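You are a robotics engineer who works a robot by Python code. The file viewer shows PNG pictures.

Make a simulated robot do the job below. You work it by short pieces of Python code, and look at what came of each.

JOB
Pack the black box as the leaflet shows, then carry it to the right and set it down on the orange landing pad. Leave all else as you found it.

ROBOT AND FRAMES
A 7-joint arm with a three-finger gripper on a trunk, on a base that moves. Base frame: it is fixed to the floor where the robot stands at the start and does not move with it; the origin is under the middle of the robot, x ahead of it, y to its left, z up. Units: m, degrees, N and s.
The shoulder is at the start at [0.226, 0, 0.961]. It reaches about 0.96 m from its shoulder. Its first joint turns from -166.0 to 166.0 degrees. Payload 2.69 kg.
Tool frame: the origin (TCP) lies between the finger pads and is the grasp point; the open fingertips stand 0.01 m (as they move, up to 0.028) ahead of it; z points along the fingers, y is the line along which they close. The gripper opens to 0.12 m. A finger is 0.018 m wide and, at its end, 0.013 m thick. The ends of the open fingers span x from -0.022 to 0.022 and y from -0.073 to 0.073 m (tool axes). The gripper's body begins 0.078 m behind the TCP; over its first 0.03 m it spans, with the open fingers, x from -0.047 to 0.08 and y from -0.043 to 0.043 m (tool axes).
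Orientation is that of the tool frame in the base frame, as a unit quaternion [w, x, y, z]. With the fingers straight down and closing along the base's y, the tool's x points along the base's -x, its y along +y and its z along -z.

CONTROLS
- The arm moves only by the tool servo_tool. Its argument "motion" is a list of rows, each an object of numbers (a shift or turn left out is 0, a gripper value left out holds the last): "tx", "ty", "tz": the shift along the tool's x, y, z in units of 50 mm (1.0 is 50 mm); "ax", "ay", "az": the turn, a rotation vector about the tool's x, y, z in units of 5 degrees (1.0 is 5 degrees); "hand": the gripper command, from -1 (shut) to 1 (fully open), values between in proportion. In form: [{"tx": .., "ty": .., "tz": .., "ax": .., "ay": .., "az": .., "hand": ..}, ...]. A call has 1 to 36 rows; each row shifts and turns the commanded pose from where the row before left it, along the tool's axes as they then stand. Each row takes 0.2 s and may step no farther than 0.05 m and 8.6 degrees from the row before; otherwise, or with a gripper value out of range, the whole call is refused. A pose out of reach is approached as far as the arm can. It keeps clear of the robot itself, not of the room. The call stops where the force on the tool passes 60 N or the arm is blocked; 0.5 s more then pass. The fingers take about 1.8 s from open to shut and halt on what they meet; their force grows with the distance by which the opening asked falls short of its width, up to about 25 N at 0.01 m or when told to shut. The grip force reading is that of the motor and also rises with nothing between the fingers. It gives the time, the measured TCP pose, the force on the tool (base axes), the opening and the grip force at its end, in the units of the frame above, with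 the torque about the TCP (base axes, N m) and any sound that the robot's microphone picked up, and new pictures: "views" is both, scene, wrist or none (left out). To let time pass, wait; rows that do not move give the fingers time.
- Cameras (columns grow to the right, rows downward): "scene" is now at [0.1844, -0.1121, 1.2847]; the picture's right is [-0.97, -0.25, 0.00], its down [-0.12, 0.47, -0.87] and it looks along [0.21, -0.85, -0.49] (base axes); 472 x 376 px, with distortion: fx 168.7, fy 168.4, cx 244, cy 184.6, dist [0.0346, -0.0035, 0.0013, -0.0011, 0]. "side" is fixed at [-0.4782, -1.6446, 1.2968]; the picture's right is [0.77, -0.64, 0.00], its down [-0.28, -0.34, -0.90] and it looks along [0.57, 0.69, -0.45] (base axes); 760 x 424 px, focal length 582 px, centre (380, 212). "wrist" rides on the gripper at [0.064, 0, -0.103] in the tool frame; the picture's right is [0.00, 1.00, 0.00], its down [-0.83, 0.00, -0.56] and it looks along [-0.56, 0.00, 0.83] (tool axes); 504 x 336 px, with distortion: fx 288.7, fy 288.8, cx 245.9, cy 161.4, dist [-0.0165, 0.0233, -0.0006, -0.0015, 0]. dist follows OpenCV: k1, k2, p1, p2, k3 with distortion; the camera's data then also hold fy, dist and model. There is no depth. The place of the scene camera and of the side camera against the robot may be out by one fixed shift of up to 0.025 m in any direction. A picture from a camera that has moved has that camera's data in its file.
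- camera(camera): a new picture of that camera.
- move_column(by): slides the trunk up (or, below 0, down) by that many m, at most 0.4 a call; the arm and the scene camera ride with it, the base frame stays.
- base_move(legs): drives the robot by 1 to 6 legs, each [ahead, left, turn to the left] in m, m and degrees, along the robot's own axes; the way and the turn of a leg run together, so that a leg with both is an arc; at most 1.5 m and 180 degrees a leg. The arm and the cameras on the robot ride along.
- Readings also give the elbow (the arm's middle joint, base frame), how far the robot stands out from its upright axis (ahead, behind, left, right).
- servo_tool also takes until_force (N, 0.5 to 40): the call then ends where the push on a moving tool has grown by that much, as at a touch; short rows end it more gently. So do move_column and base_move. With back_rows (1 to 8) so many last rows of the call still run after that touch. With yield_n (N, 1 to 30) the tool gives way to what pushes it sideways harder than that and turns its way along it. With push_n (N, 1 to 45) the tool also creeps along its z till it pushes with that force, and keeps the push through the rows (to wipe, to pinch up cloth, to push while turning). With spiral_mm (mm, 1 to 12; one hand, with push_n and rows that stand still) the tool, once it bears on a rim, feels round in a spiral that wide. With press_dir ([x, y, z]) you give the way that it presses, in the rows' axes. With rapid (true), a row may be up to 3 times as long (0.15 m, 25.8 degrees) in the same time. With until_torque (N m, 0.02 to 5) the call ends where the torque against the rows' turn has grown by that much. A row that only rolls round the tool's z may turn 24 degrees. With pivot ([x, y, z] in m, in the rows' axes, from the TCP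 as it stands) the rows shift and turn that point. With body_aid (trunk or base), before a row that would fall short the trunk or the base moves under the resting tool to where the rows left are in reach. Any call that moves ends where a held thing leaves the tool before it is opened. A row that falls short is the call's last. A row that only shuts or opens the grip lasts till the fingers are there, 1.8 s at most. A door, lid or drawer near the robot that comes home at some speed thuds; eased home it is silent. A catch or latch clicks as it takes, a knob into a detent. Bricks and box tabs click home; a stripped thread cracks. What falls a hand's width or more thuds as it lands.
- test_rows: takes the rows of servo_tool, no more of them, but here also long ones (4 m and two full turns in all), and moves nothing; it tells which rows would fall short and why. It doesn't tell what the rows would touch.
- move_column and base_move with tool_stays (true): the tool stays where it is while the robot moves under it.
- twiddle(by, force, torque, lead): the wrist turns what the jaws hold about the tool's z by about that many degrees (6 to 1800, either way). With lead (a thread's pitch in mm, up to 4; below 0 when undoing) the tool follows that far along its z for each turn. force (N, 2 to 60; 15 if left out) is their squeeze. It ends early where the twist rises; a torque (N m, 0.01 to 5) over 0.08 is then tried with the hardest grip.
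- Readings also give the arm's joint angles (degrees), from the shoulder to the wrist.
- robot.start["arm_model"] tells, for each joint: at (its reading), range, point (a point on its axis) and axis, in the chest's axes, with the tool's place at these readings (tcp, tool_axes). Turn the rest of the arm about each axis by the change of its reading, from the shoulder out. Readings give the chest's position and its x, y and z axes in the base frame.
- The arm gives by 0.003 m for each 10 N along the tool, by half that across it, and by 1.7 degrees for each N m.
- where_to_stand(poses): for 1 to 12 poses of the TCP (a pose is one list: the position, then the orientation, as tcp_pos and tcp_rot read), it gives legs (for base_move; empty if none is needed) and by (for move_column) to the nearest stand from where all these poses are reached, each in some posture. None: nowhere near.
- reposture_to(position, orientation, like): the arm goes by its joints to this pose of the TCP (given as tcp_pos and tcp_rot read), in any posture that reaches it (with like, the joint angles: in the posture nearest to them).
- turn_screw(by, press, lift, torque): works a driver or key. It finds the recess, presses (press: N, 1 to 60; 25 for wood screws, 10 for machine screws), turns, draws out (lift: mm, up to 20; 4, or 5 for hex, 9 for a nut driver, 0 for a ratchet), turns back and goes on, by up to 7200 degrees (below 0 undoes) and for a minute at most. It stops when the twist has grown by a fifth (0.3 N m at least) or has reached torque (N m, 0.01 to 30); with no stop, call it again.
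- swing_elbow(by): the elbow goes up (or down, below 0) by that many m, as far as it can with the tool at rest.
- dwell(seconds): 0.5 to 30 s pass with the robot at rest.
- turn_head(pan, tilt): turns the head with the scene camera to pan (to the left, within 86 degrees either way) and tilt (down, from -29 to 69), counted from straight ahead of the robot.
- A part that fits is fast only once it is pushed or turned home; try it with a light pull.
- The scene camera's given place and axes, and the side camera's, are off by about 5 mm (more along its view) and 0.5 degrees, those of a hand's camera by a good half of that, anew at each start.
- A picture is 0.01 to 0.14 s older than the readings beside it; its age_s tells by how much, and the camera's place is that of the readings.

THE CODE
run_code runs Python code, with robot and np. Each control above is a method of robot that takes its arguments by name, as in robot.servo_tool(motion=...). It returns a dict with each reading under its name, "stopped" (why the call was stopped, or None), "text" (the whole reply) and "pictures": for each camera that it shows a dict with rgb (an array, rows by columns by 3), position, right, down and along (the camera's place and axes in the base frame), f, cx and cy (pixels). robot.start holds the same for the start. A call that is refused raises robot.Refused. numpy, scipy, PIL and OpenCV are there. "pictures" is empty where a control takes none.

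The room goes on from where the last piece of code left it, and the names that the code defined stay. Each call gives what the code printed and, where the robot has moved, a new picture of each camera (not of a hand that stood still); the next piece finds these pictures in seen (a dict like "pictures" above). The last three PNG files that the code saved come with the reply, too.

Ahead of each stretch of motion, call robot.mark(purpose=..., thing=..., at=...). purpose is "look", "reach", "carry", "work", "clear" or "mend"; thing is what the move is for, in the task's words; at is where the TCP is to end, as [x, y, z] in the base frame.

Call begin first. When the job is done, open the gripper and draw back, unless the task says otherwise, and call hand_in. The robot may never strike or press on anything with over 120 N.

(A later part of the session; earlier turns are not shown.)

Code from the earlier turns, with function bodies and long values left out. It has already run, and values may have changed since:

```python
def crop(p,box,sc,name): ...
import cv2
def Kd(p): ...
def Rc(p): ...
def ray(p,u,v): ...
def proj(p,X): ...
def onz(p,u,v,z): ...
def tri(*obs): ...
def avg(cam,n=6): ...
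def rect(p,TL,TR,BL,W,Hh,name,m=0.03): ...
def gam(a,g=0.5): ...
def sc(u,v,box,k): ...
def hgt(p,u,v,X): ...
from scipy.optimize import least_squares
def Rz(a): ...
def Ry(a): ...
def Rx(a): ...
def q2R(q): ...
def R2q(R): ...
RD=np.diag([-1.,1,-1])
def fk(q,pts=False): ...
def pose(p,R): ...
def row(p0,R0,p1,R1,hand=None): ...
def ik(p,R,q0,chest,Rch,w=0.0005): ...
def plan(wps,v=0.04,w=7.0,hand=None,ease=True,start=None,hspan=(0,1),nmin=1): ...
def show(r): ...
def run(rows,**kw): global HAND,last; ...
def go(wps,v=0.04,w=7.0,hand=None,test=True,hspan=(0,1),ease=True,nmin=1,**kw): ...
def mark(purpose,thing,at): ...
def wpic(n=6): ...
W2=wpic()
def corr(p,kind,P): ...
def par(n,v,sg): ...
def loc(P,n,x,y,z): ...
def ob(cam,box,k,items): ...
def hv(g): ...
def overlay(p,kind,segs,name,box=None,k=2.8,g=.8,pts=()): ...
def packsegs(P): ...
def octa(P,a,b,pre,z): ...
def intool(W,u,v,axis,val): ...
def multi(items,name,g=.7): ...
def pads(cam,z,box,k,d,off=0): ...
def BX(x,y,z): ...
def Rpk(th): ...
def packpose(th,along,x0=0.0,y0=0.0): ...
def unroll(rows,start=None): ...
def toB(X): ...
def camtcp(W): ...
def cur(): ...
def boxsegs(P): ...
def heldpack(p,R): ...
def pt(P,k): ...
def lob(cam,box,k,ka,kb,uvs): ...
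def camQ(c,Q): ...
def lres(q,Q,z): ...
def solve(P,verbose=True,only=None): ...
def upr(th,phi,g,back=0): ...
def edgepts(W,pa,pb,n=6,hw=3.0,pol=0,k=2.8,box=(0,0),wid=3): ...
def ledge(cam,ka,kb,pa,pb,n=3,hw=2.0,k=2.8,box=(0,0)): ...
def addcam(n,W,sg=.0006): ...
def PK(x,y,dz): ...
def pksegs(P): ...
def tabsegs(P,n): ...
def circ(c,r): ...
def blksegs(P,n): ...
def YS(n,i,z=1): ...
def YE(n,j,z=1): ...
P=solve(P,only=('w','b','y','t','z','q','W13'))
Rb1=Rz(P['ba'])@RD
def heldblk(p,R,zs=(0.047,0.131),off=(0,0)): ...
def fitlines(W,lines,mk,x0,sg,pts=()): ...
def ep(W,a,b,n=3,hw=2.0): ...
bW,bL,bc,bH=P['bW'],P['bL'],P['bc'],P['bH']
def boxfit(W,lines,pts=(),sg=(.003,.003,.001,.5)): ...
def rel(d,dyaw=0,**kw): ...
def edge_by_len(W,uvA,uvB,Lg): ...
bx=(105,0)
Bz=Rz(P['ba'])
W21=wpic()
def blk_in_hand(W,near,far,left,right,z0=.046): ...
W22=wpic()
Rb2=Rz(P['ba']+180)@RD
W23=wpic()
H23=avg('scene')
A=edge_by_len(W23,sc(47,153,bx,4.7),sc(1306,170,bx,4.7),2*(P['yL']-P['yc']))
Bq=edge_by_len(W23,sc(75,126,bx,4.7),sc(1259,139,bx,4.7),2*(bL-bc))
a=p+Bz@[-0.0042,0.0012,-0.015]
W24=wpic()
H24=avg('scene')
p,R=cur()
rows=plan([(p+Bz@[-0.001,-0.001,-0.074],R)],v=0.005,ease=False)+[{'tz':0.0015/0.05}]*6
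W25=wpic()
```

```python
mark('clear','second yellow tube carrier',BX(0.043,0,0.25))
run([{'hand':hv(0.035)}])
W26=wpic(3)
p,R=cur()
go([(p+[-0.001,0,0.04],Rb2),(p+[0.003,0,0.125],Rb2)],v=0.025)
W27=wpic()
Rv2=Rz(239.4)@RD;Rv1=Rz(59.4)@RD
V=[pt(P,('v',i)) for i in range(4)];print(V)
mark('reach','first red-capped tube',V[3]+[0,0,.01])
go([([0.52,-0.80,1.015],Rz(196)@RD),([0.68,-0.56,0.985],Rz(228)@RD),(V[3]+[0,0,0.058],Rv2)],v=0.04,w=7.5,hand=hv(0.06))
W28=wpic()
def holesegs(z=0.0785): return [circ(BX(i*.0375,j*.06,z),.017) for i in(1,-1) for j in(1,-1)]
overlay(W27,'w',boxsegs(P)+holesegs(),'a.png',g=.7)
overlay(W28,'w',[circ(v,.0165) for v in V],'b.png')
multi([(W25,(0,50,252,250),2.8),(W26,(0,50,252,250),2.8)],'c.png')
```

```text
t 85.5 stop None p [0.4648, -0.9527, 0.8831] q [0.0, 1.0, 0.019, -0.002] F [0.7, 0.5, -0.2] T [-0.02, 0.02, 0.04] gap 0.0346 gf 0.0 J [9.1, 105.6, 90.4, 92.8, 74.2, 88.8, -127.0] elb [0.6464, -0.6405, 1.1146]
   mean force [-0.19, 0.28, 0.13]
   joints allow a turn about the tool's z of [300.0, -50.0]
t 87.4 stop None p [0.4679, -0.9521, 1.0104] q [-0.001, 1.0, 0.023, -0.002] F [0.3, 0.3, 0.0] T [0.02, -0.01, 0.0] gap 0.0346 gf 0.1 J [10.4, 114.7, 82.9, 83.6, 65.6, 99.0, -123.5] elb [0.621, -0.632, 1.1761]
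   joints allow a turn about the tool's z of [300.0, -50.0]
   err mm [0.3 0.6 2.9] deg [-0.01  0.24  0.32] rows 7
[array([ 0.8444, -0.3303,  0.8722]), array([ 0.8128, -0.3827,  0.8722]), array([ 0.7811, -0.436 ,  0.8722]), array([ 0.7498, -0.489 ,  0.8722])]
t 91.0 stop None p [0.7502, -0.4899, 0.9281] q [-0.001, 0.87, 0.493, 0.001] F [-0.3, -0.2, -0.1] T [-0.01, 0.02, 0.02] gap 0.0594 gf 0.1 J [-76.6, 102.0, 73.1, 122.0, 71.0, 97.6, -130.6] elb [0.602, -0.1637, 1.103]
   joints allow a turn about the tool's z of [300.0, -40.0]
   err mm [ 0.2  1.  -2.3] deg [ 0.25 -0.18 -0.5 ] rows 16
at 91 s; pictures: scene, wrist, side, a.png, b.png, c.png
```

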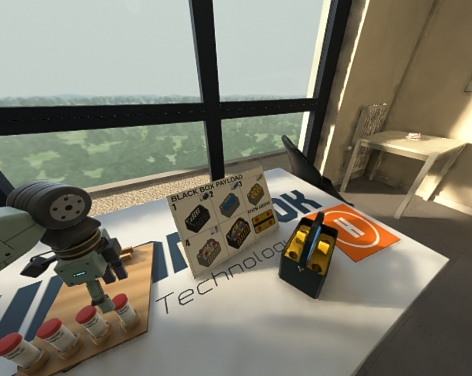

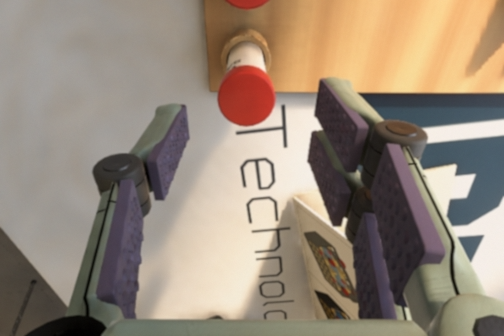

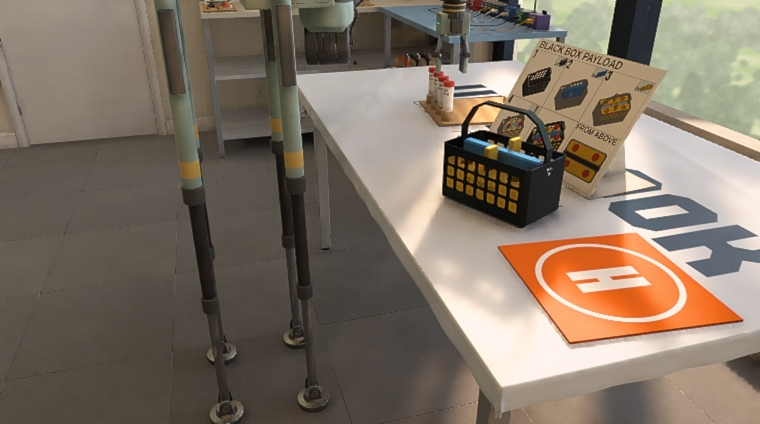

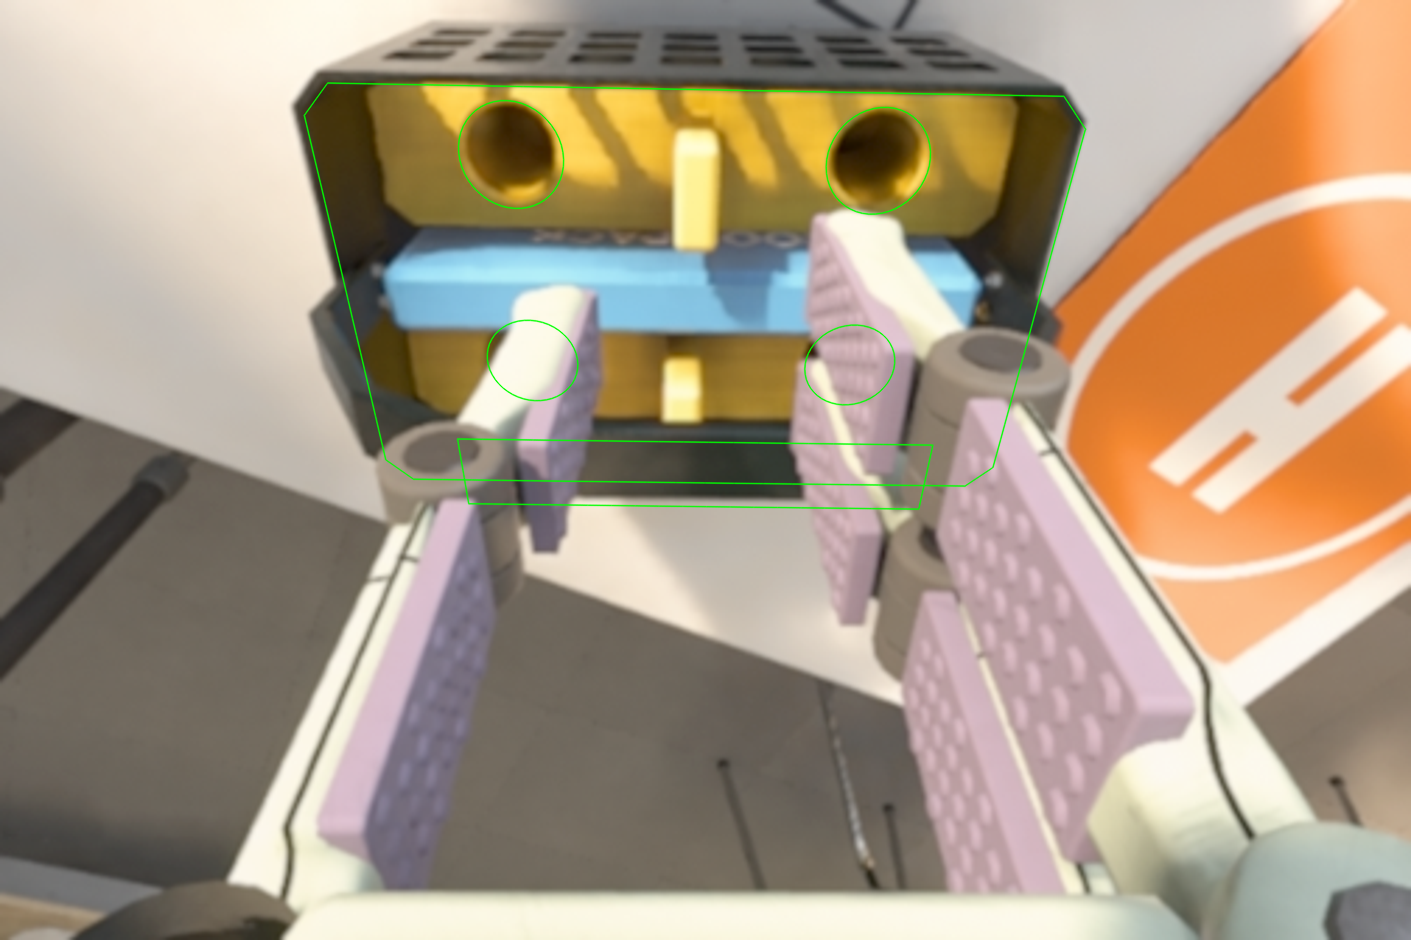

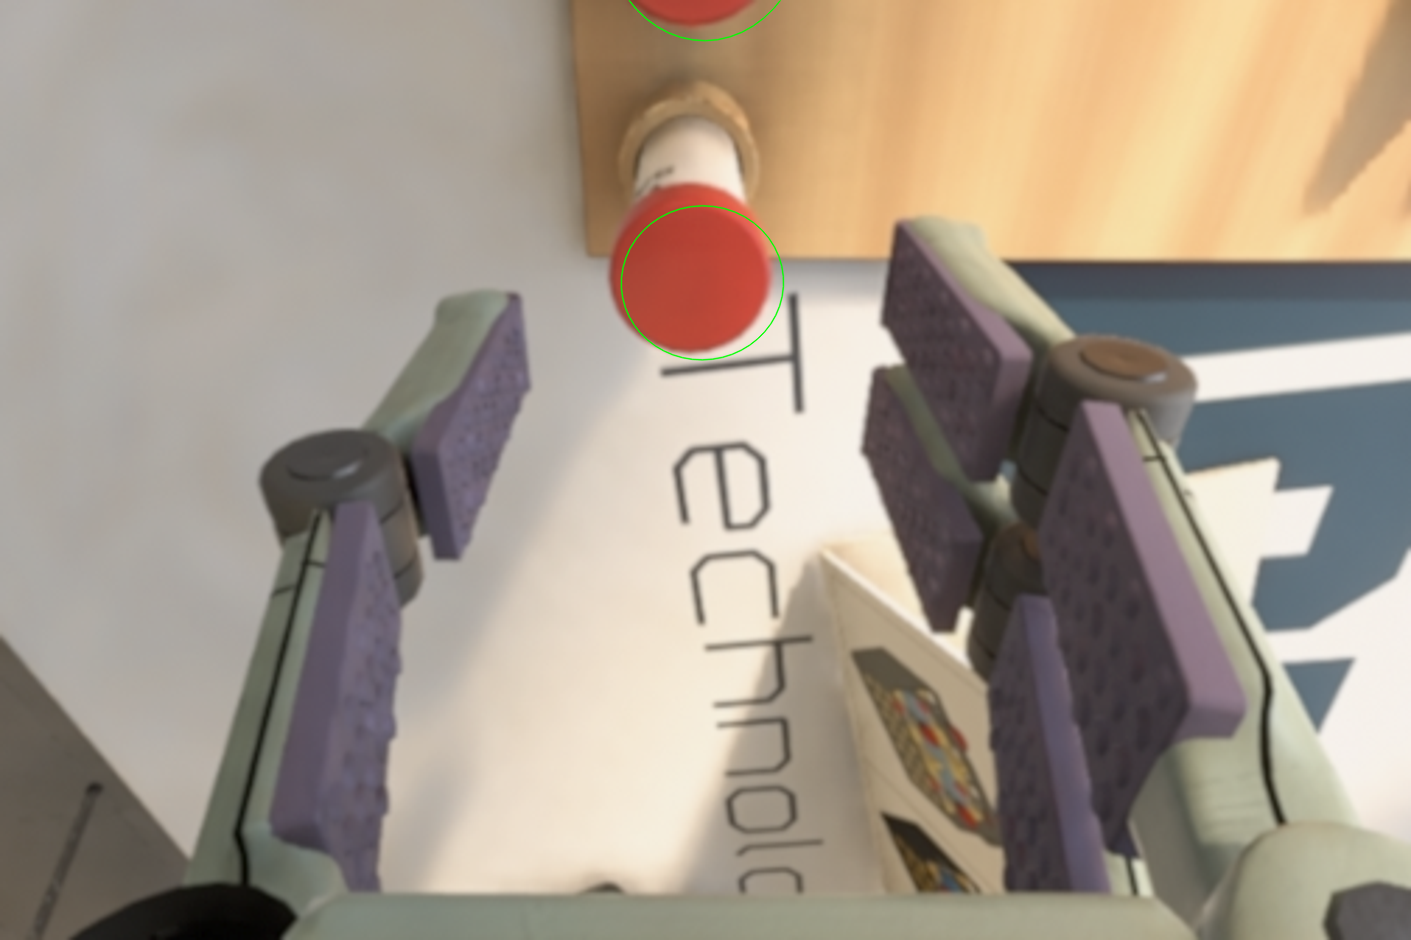

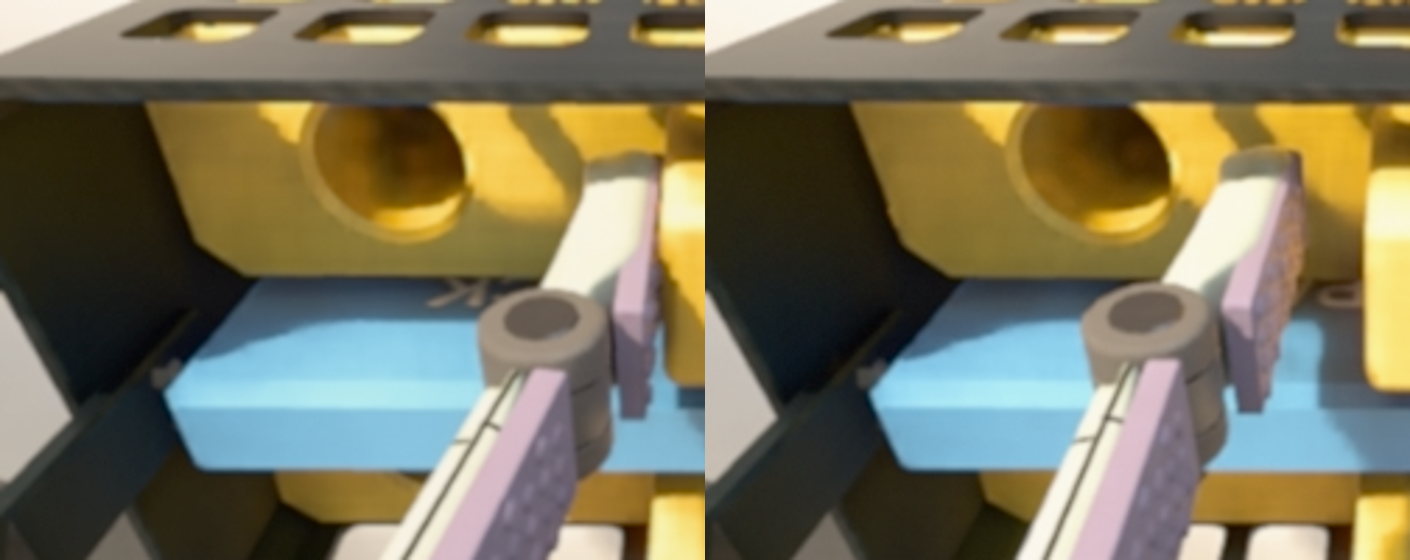

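```python
def redmask(W):
    a=W['rgb'].astype(np.float32);a=cv2.resize(a,None,fx=4,fy=4,interpolation=cv2.INTER_CUBIC)
    return ((a[...,0]-a[...,1])/(a[...,0]+a[...,1]+10)>0.27)&(a[...,0]>50)&(a[...,1]<a[...,2]*1.9+10)
def capfit(W,guess,free=(),r=0.016,hh=0.011,dirs=None):
    c=corr(W,'w',P);m=redmask(W).astype(np.uint8)
    n,lab,st,cen=cv2.connectedComponentsWithStats(m);g=(proj(c,guess)[0]+.5)*4
    i=min([j for j in range(1,n) if st[j,4]>3000],key=lambda j:np.linalg.norm(cen[j]-g))
    ct=max(cv2.findContours((lab==i).astype(np.uint8),0,1)[0],key=len)[:,0];ct=(ct+.5)/4-.5
    an=np.radians(np.arange(0,360,10) if dirs is None else dirs);D=np.c_[np.cos(an),np.sin(an)];sup=(ct@D.T).max(0)+.12
    def un(x):
        d=dict(z=guess[2],r=r,h=hh);d.update({k:d[k]+x[2+j] for j,k in enumerate(free)});return np.array([guess[0]+x[0],guess[1]+x[1],d['z']]),d['r'],d['h']
    def f(x):
        X,r_,h_=un(x);q=proj(c,np.array(circ(X,r_)+circ(X-[0,0,h_],r_)));return (q@D.T).max(0)-sup
    o=least_squares(f,np.zeros(2+len(free)),x_scale=.001);print('  cap rms px',np.sqrt(np.mean(o.fun**2)).round(2),un(o.x));return un(o.x)[0]
capfit(W28,V[3],free=('r','h'));capfit(W28,V[3],free=('z','h'));capfit(W28,V[3],free=('z','h'),r=.0165)
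for i in(1,2): capfit(W21,V[i],free=('r','h'))
for i in range(4): capfit(W2,V[i],free=('r','h'))
X=capfit(W28,V[3]);print(W28['R'].T@(X-W28['tcp']))
```

```text
cap rms px 0.26 (array([ 0.7486, -0.4862,  0.8722]), np.float64(0.016274275139391222), np.float64(0.0102379821840234))
  cap rms px 0.26 (array([ 0.7491, -0.4854,  0.8748]), 0.016, np.float64(0.010065438342234844))
  cap rms px 0.26 (array([ 0.7482, -0.487 ,  0.87  ]), 0.0165, np.float64(0.010379983417801466))
  cap rms px 0.1 (array([ 0.8119, -0.3763,  0.8722]), np.float64(0.016004564159212895), np.float64(0.012243711722756933))
  cap rms px 0.13 (array([ 0.7798, -0.4305,  0.8722]), np.float64(0.01592849413129736), np.float64(0.01216115326422318))
  cap rms px 0.16 (array([ 0.8454, -0.3267,  0.8722]), np.float64(0.015292773090143728), np.float64(0.01234291074498417))
  cap rms px 0.32 (array([ 0.8142, -0.3803,  0.8722]), np.float64(0.0161094652733652), np.float64(0.01172299198194583))
  cap rms px 0.72 (array([ 0.7829, -0.4344,  0.8722]), np.float64(0.016935792356536), np.float64(0.010251662676635362))
  cap rms px 0.43 (array([ 0.7515, -0.4873,  0.8722]), np.float64(0.01723524117329918), np.float64(0.007701130755686731))
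  cap rms px 0.46 (array([ 0.7486, -0.4863,  0.8722]), 0.016, 0.011)
[ 0.0004 -0.0021  0.0557]
at 91 s; pictures: none, as the robot has not moved
```

```python
def down_to_cap(W,X,Rv):
    tgt=X-Rv@np.array([0,-0.0006,0.010])
    go([(tgt,Rv)],v=0.016,hand=hv(0.046))
    run([{'hand':hv(0.025)}])
down_to_cap(W28,X,Rv2)
W29=wpic();S29=avg('side')
crop(gam(W29['rgb'],.8),(150,0,360,230),5,'a.png')
crop(S29,(410,30,500,135),8,'b.png')
```

```text
t 92.1 stop None p [0.7503, -0.4906, 0.8813] q [0.002, 0.868, 0.496, -0.002] F [0.0, -0.1, -0.1] T [0.0, 0.02, 0.01] gap 0.046 gf 0.1 J [-77.0, 98.3, 78.3, 124.6, 76.4, 94.5, -131.8] elb [0.6093, -0.1576, 1.0781]
   joints allow a turn about the tool's z of [300.0, -40.0]
   err mm [ 1.8 -1.8  0.4] deg [-0.34 -0.03  0.08] rows 4
t 92.9 stop None p [0.7502, -0.4905, 0.8814] q [0.003, 0.868, 0.496, -0.002] F [-1.2, 0.3, -0.4] T [0.0, 0.0, 0.01] gap 0.0324 gf 15.2 J [-77.0, 98.3, 78.3, 124.6, 76.3, 94.5, -131.8] elb [0.6074, -0.1573, 1.0778]
   mean force [0.0, -0.28, 0.26]
   joints allow a turn about the tool's z of [300.0, -40.0]
at 93 s; pictures: scene, wrist, side, a.png, b.png
```

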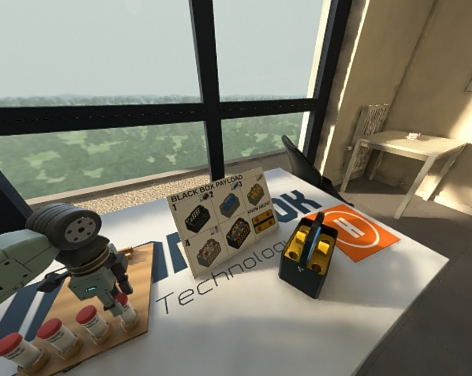

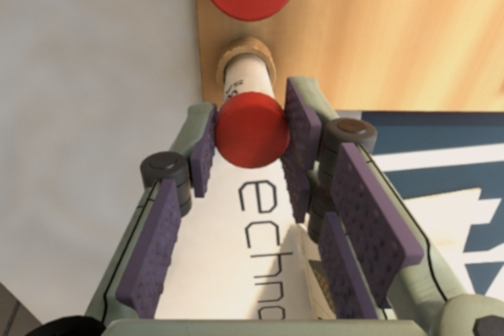

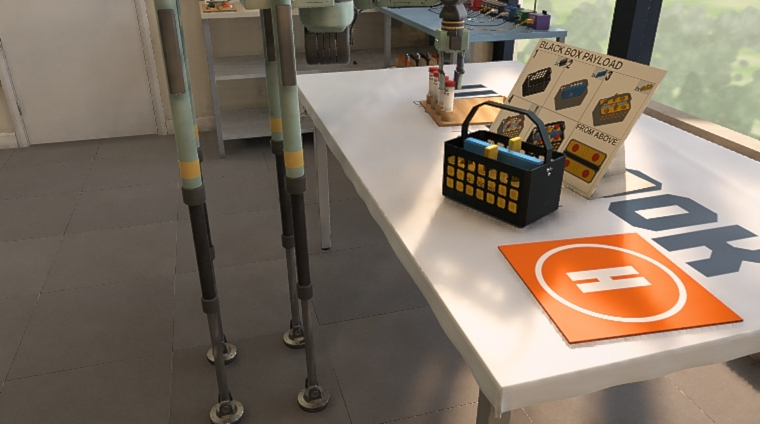

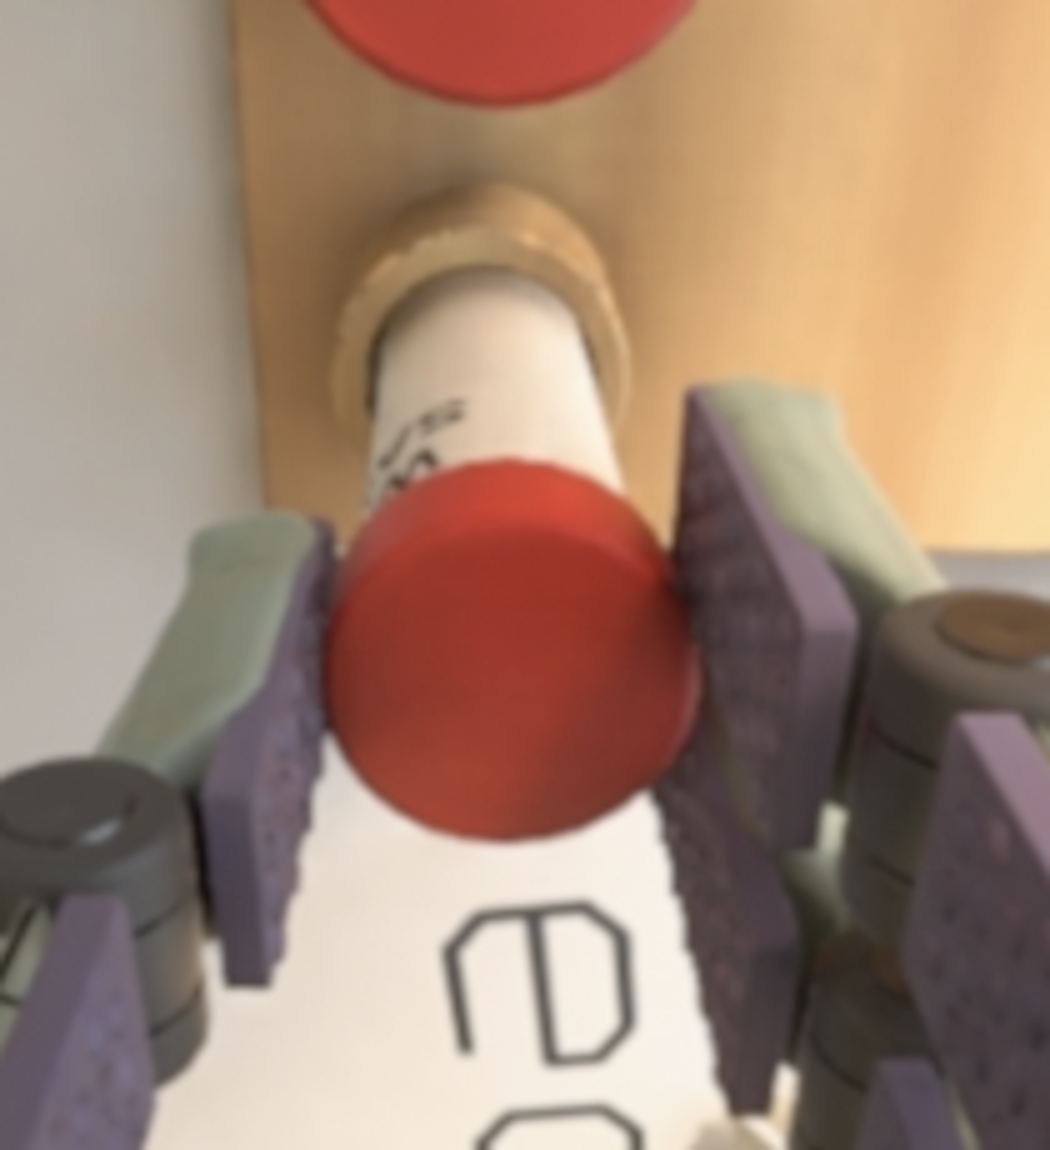

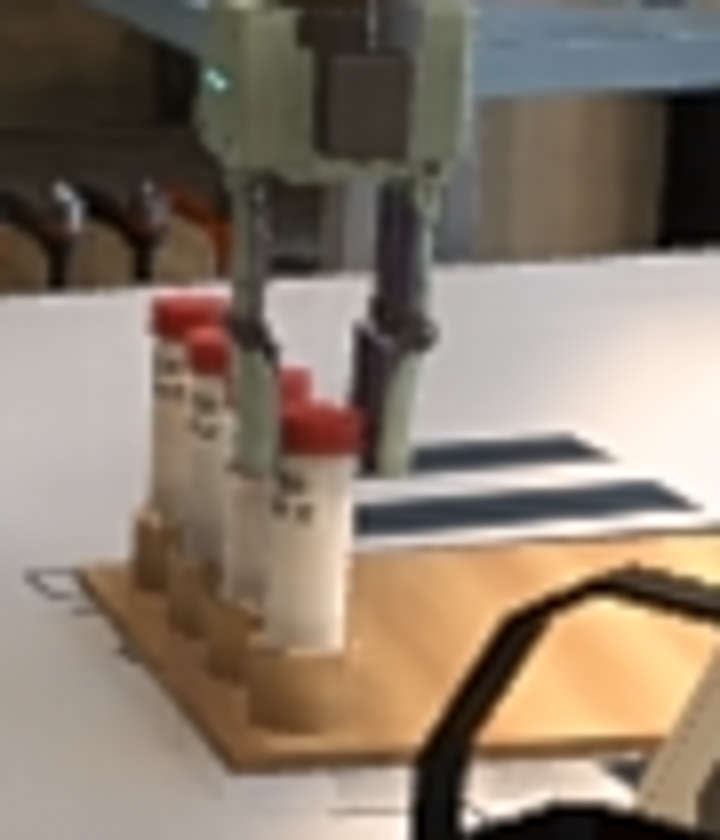

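```python
def carry_tube(i,j,name):
    p,R=cur();Rb=Rb2 if i>0 else Rb1;y0=180 if i>0 else 0
    hx,hy=(0.0378,0.0005) if i>0 else (-0.0372,0.002)
    mark('carry',name,BX(hx,hy+j*.06,0.135))
    mid=[([0.62,-0.63,1.02],Rz(y0+35)@RD),([0.51,-0.78,1.03],Rz(y0+14)@RD)] if i>0 else [([0.60,-0.56,1.02],Rz(y0+35)@RD),([0.40,-0.74,1.03],Rz(y0+12)@RD)]
    wps=[(p+[0,0,0.045],R),(p+[-0.006,-0.008,0.085],R)]+mid+[(BX(hx+i*0.003,hy+j*.06+0.012,0.266),Rb),(BX(hx,hy+j*.06,0.24),Rb)]
    go(wps,v=0.036)
carry_tube(1,-1,'first red-capped tube')
W30=wpic();S30=avg('side');H30=avg('scene')
overlay(W30,'w',holesegs(),'a.png',g=.7)
crop(gam(W30['rgb'],.7),(190,15,310,115),10,'b.png')
crop(gam(S30['rgb'],.6),(440,50,580,190),7,'c.png')
print(toB(W30['tcp']),Bz.T@W30['R'])
```

```text
t 97.8 stop None p [0.4677, -1.0132, 1.0009] q [0.0, 1.0, 0.023, 0.002] F [0.6, -0.1, -0.8] T [-0.03, 0.02, -0.02] gap 0.0324 gf 15.3 J [20.9, 111.1, 85.4, 68.6, 71.8, 101.7, -118.0] elb [0.5846, -0.6826, 1.1521]
   joints allow a turn about the tool's z of [290.0, -60.0]
   err mm [ 2.1 -0.   1.2] deg [-0.04 -0.12  0.31] rows 22
[ 0.0399 -0.0596  0.2412] [[ 1.      0.0054  0.0021]
 [ 0.0054 -1.     -0.0009]
 [ 0.0021  0.0009 -1.    ]]
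at 98 s; pictures: scene, wrist, side, a.png, b.png, c.png
```

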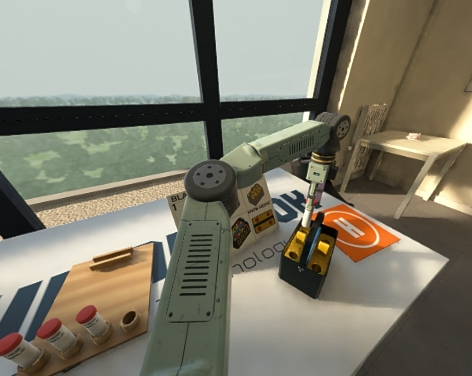

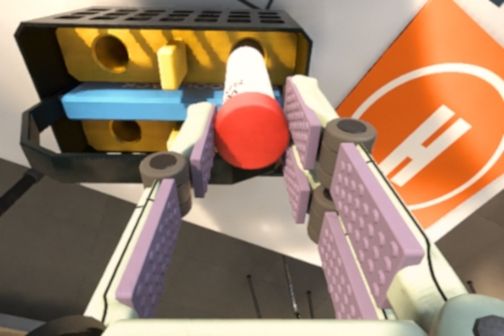

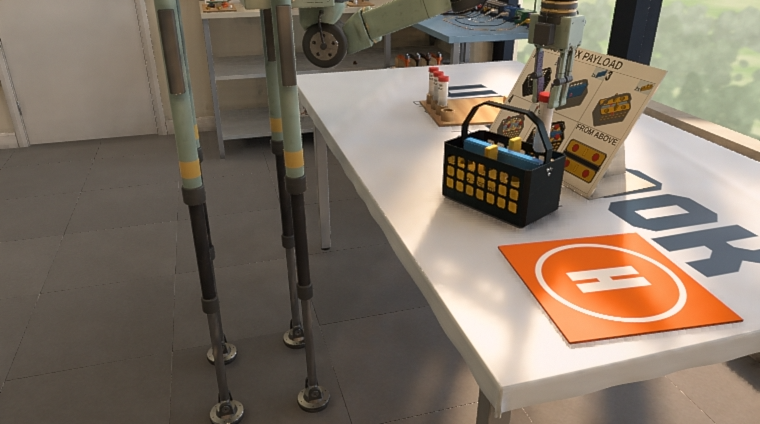

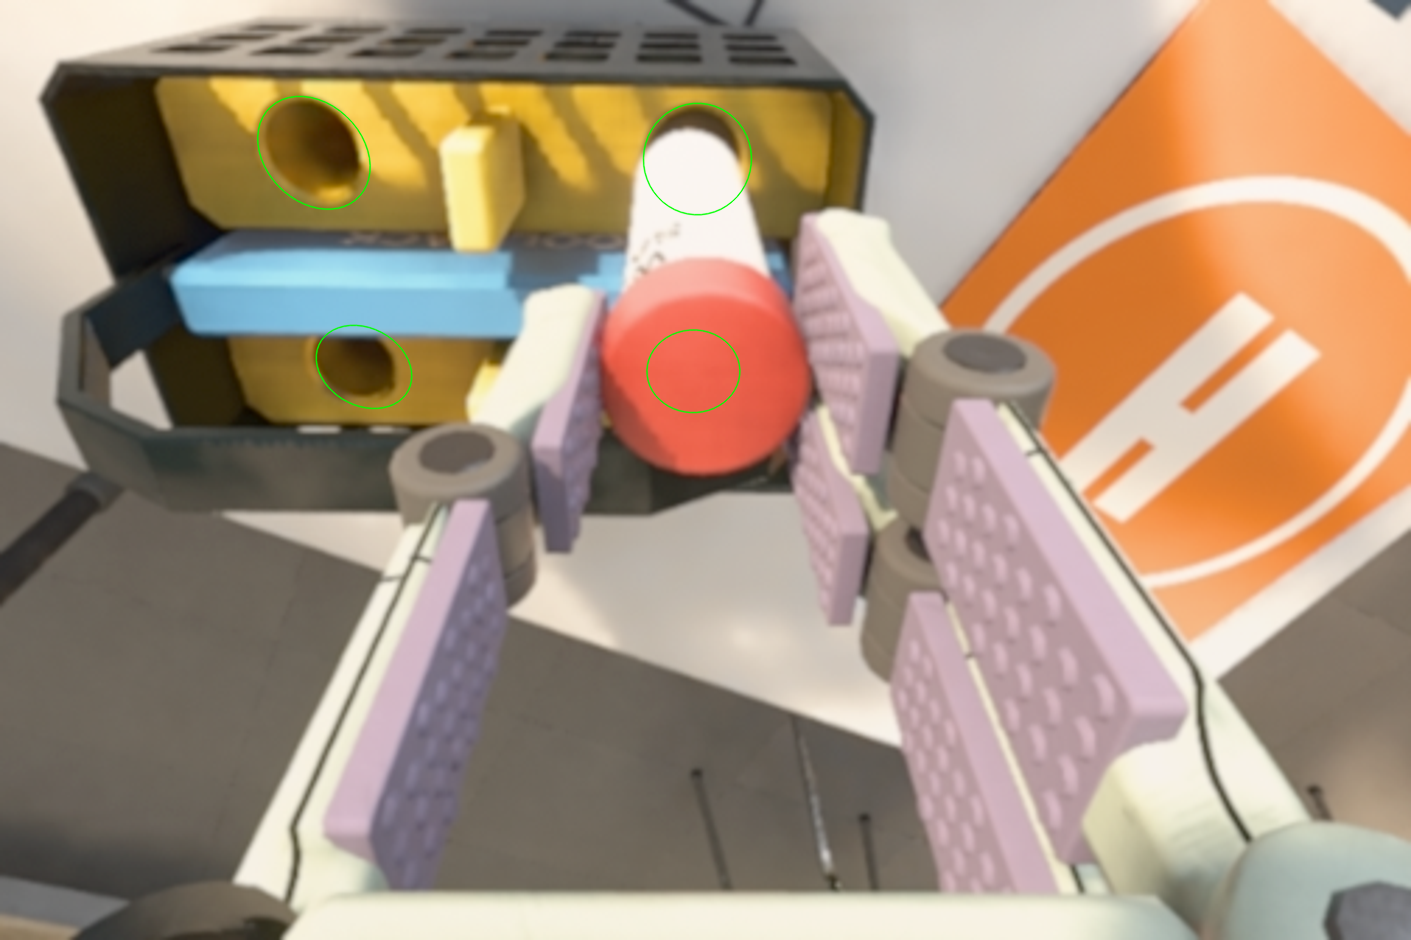

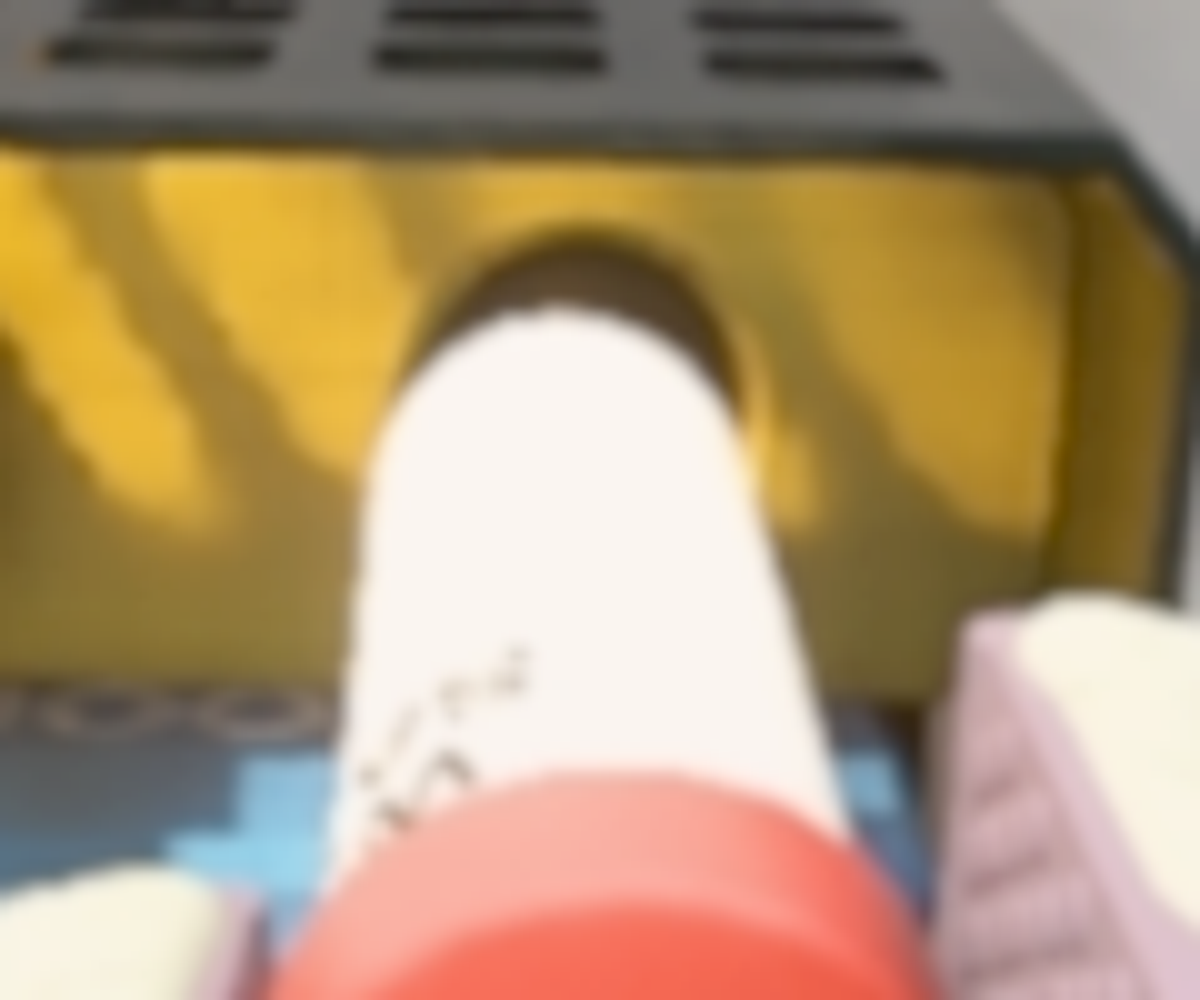

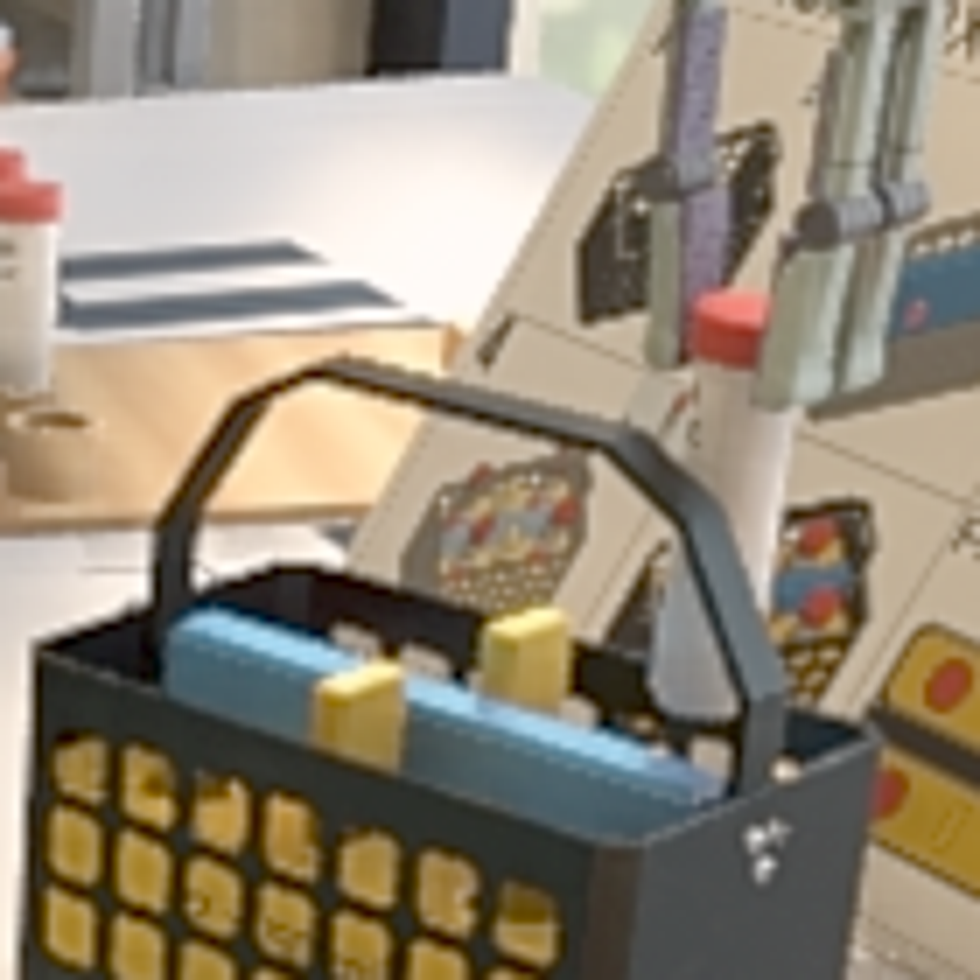

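```python
def arcfit(W,c0,r,z,an=(-70,70),hw=4,freer=False,chan=None,sign=0,iters=3,verbose=True):
    "circle in the tool frame at depth z; edge search along radii on the camera's side"
    c=corr(W,'w',P);im=W['rgb'].astype(np.float32);x=np.array([c0[0],c0[1],r],float);A=np.radians(np.linspace(*an,25))
    for it in range(iters):
        pts=[];ss=np.arange(-hw-.7,hw+.71,0.1)*1e-3
        for a in A:
            e=np.array([np.cos(a),np.sin(a)]);XY=x[:2]+(x[2]+ss)[:,None]*e
            q=proj(c,W['tcp']+np.c_[XY,np.full(len(ss),z)]@W['R'].T).astype(np.float32)
            pr=cv2.remap(im,q[None,:,0],q[None,:,1],cv2.INTER_CUBIC)[0];d=pr[14:]-pr[:-14]
            g=np.linalg.norm(d,axis=1) if chan is None else sign*(d@np.array(chan,float))
            pts.append(XY[7+g.argmax()])
        pts=np.array(pts)
        o=least_squares(lambda y:(np.linalg.norm(pts-y[:2],axis=1)-(y[2] if freer else r))*1e3,x,loss='soft_l1',f_scale=.2,x_scale=1e-3);x=o.x
        if not freer:x[2]=r
        hw=max(1.2,hw/2)
    if verbose: print('  arc',(x*1e3).round(2),'rms mm',np.sqrt(np.mean(o.fun**2)).round(2))
    return x
def tcirc(W,x,z): return [W['tcp']+W['R']@q for q in circ([x[0],x[1],z],x[2])]
W=W30
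zh=toB(W['tcp'])[2]-0.0785+0.002
arcfit(W,(0,0),.014,0.117,freer=True,chan=(0,0,1),sign=-1,an=(-80,80))
arcfit(W,(0,0),.015,zh,freer=True,chan=(1,1,-2),sign=1,an=(-55,65))
arcfit(W,(0,-.12),.015,zh,freer=True,chan=(1,1,-2),sign=1,an=(-30,120))
tb=arcfit(W,(0,0),.014,0.117,chan=(0,0,1),sign=-1,an=(-80,80));ho=arcfit(W,(0,0),.016,zh,chan=(1,1,-2),sign=1,an=(-55,65))
print('hole in the held carrier: chamfer outer, inner');arcfit(W23,(-.0025,-.06),.0175,0.0464,an=(-180,170),freer=True,hw=1);arcfit(W22,(-.0025,-.06),.015,0.0484,an=(-180,170),freer=True,hw=1.5,chan=(1,1,0),sign=1)
overlay(W,'w',[tcirc(W,tb,.117),tcirc(W,ho,zh)],'a.png',box=(190,15,310,115),k=10,g=.7)
overlay(S30,'s',[tcirc(W,tb,.117),tcirc(W,[0,0,.016],.010)],'b.png',box=(500,70,580,170),k=10,g=.6)
X=capfit(W,W['tcp']+W['R']@[0,0,.01],free=('z',),r=.0163,dirs=np.arange(-20,201,10));print(W['R'].T@(X-W['tcp']))
```

```text
arc [ 2.08 -2.43 14.19] rms mm 0.12
  arc [ 0.91 -0.41 12.45] rms mm 0.31
  arc [  -1.17 -122.36   15.48] rms mm 0.33
  arc [ 2.3  -2.48 14.  ] rms mm 0.13
  arc [-2.98 -1.45 16.  ] rms mm 0.52
hole in the held carrier: chamfer outer, inner
  arc [ -2.25 -61.16  16.55] rms mm 0.41
  arc [ -2.   -60.85  14.65] rms mm 0.44
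  cap rms px 0.86 (array([ 0.472 , -1.0108,  0.997 ]), 0.0163, 0.011)
[ 0.0041 -0.0002  0.0043]
at 98 s; pictures: a.png, b.png
```

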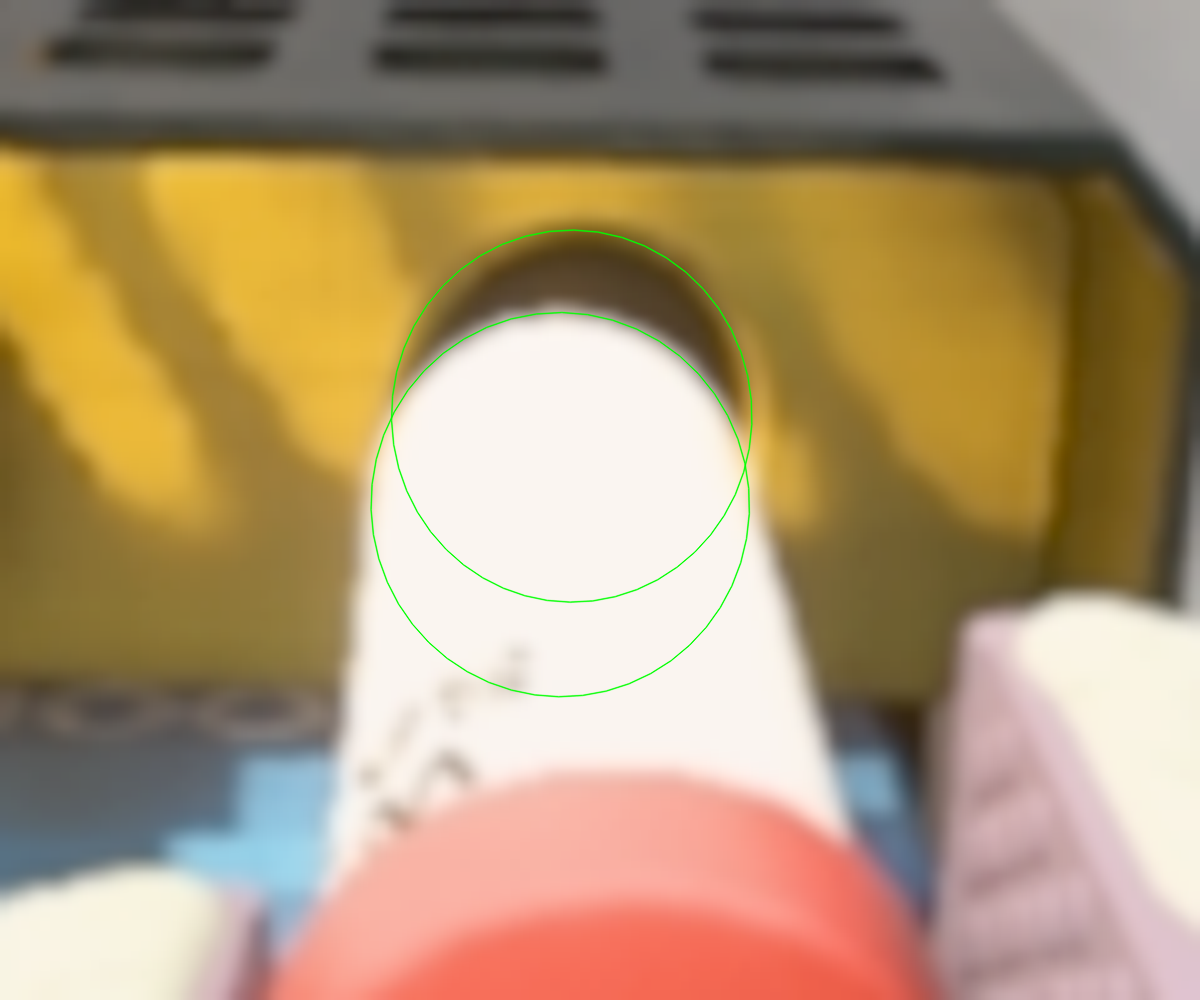

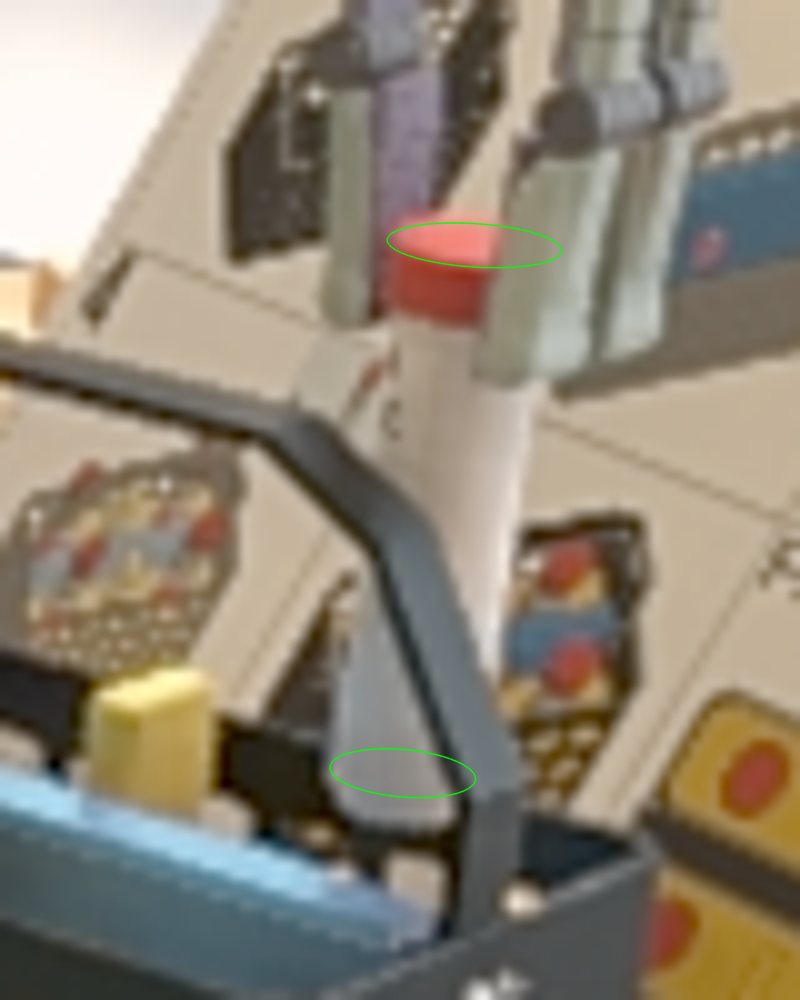

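```python
def tube_meas(W,show_=True):
    zh=toB(W['tcp'])[2]-0.0785+0.002
    tb=arcfit(W,(0.001,-.001),.014,0.119,chan=(0,0,1),sign=-1,an=(-75,75),hw=5)
    ho=arcfit(W,(0,-.001),.0148,zh,chan=(1,1,-2),sign=1,an=(-50,50),hw=5)
    print('  shift tool mm',((ho-tb)[:2]*1e3).round(2),'zh',zh)
    if show_: overlay(W,'w',[tcirc(W,tb,.119),tcirc(W,ho,zh)],'a.png',box=(190,15,310,115),k=9,g=.7)
    return tb,ho,zh
p,R=cur()
go([(p+R@[-0.0035,0.0012,0]-[0,0,0.033],R)],v=0.011)
W31=wpic();tube_meas(W31)
crop(gam(W31['rgb'],.7),(190,15,310,115),9,'b.png')
arcfit(W31,(0,-.12),.015,toB(W31['tcp'])[2]-0.0765,freer=True,chan=(1,1,-2),sign=1,an=(-30,120))
```

```text
t 99.2 stop None p [0.4645, -1.0149, 0.9669] q [0.0, 1.0, 0.023, 0.002] F [0.0, 1.1, -1.7] T [-0.01, 0.05, -0.04] gap 0.0324 gf 15.4 J [20.2, 108.8, 86.9, 71.5, 73.1, 98.7, -119.4] elb [0.5933, -0.6836, 1.1396]
   joints allow a turn about the tool's z of [290.0, -60.0]
   err mm [ 0.4 -1.1  0.4] deg [0.04 0.04 0.  ] rows 5
  arc [-3.18 -2.18 14.  ] rms mm 0.61
  arc [ 1.53 -3.13 14.8 ] rms mm 0.2
  shift tool mm [ 4.7  -0.95] zh 0.1321029995640683
  arc [   1.32 -124.42   15.49] rms mm 0.36
at 99 s; pictures: scene, wrist, side, a.png, b.png
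```

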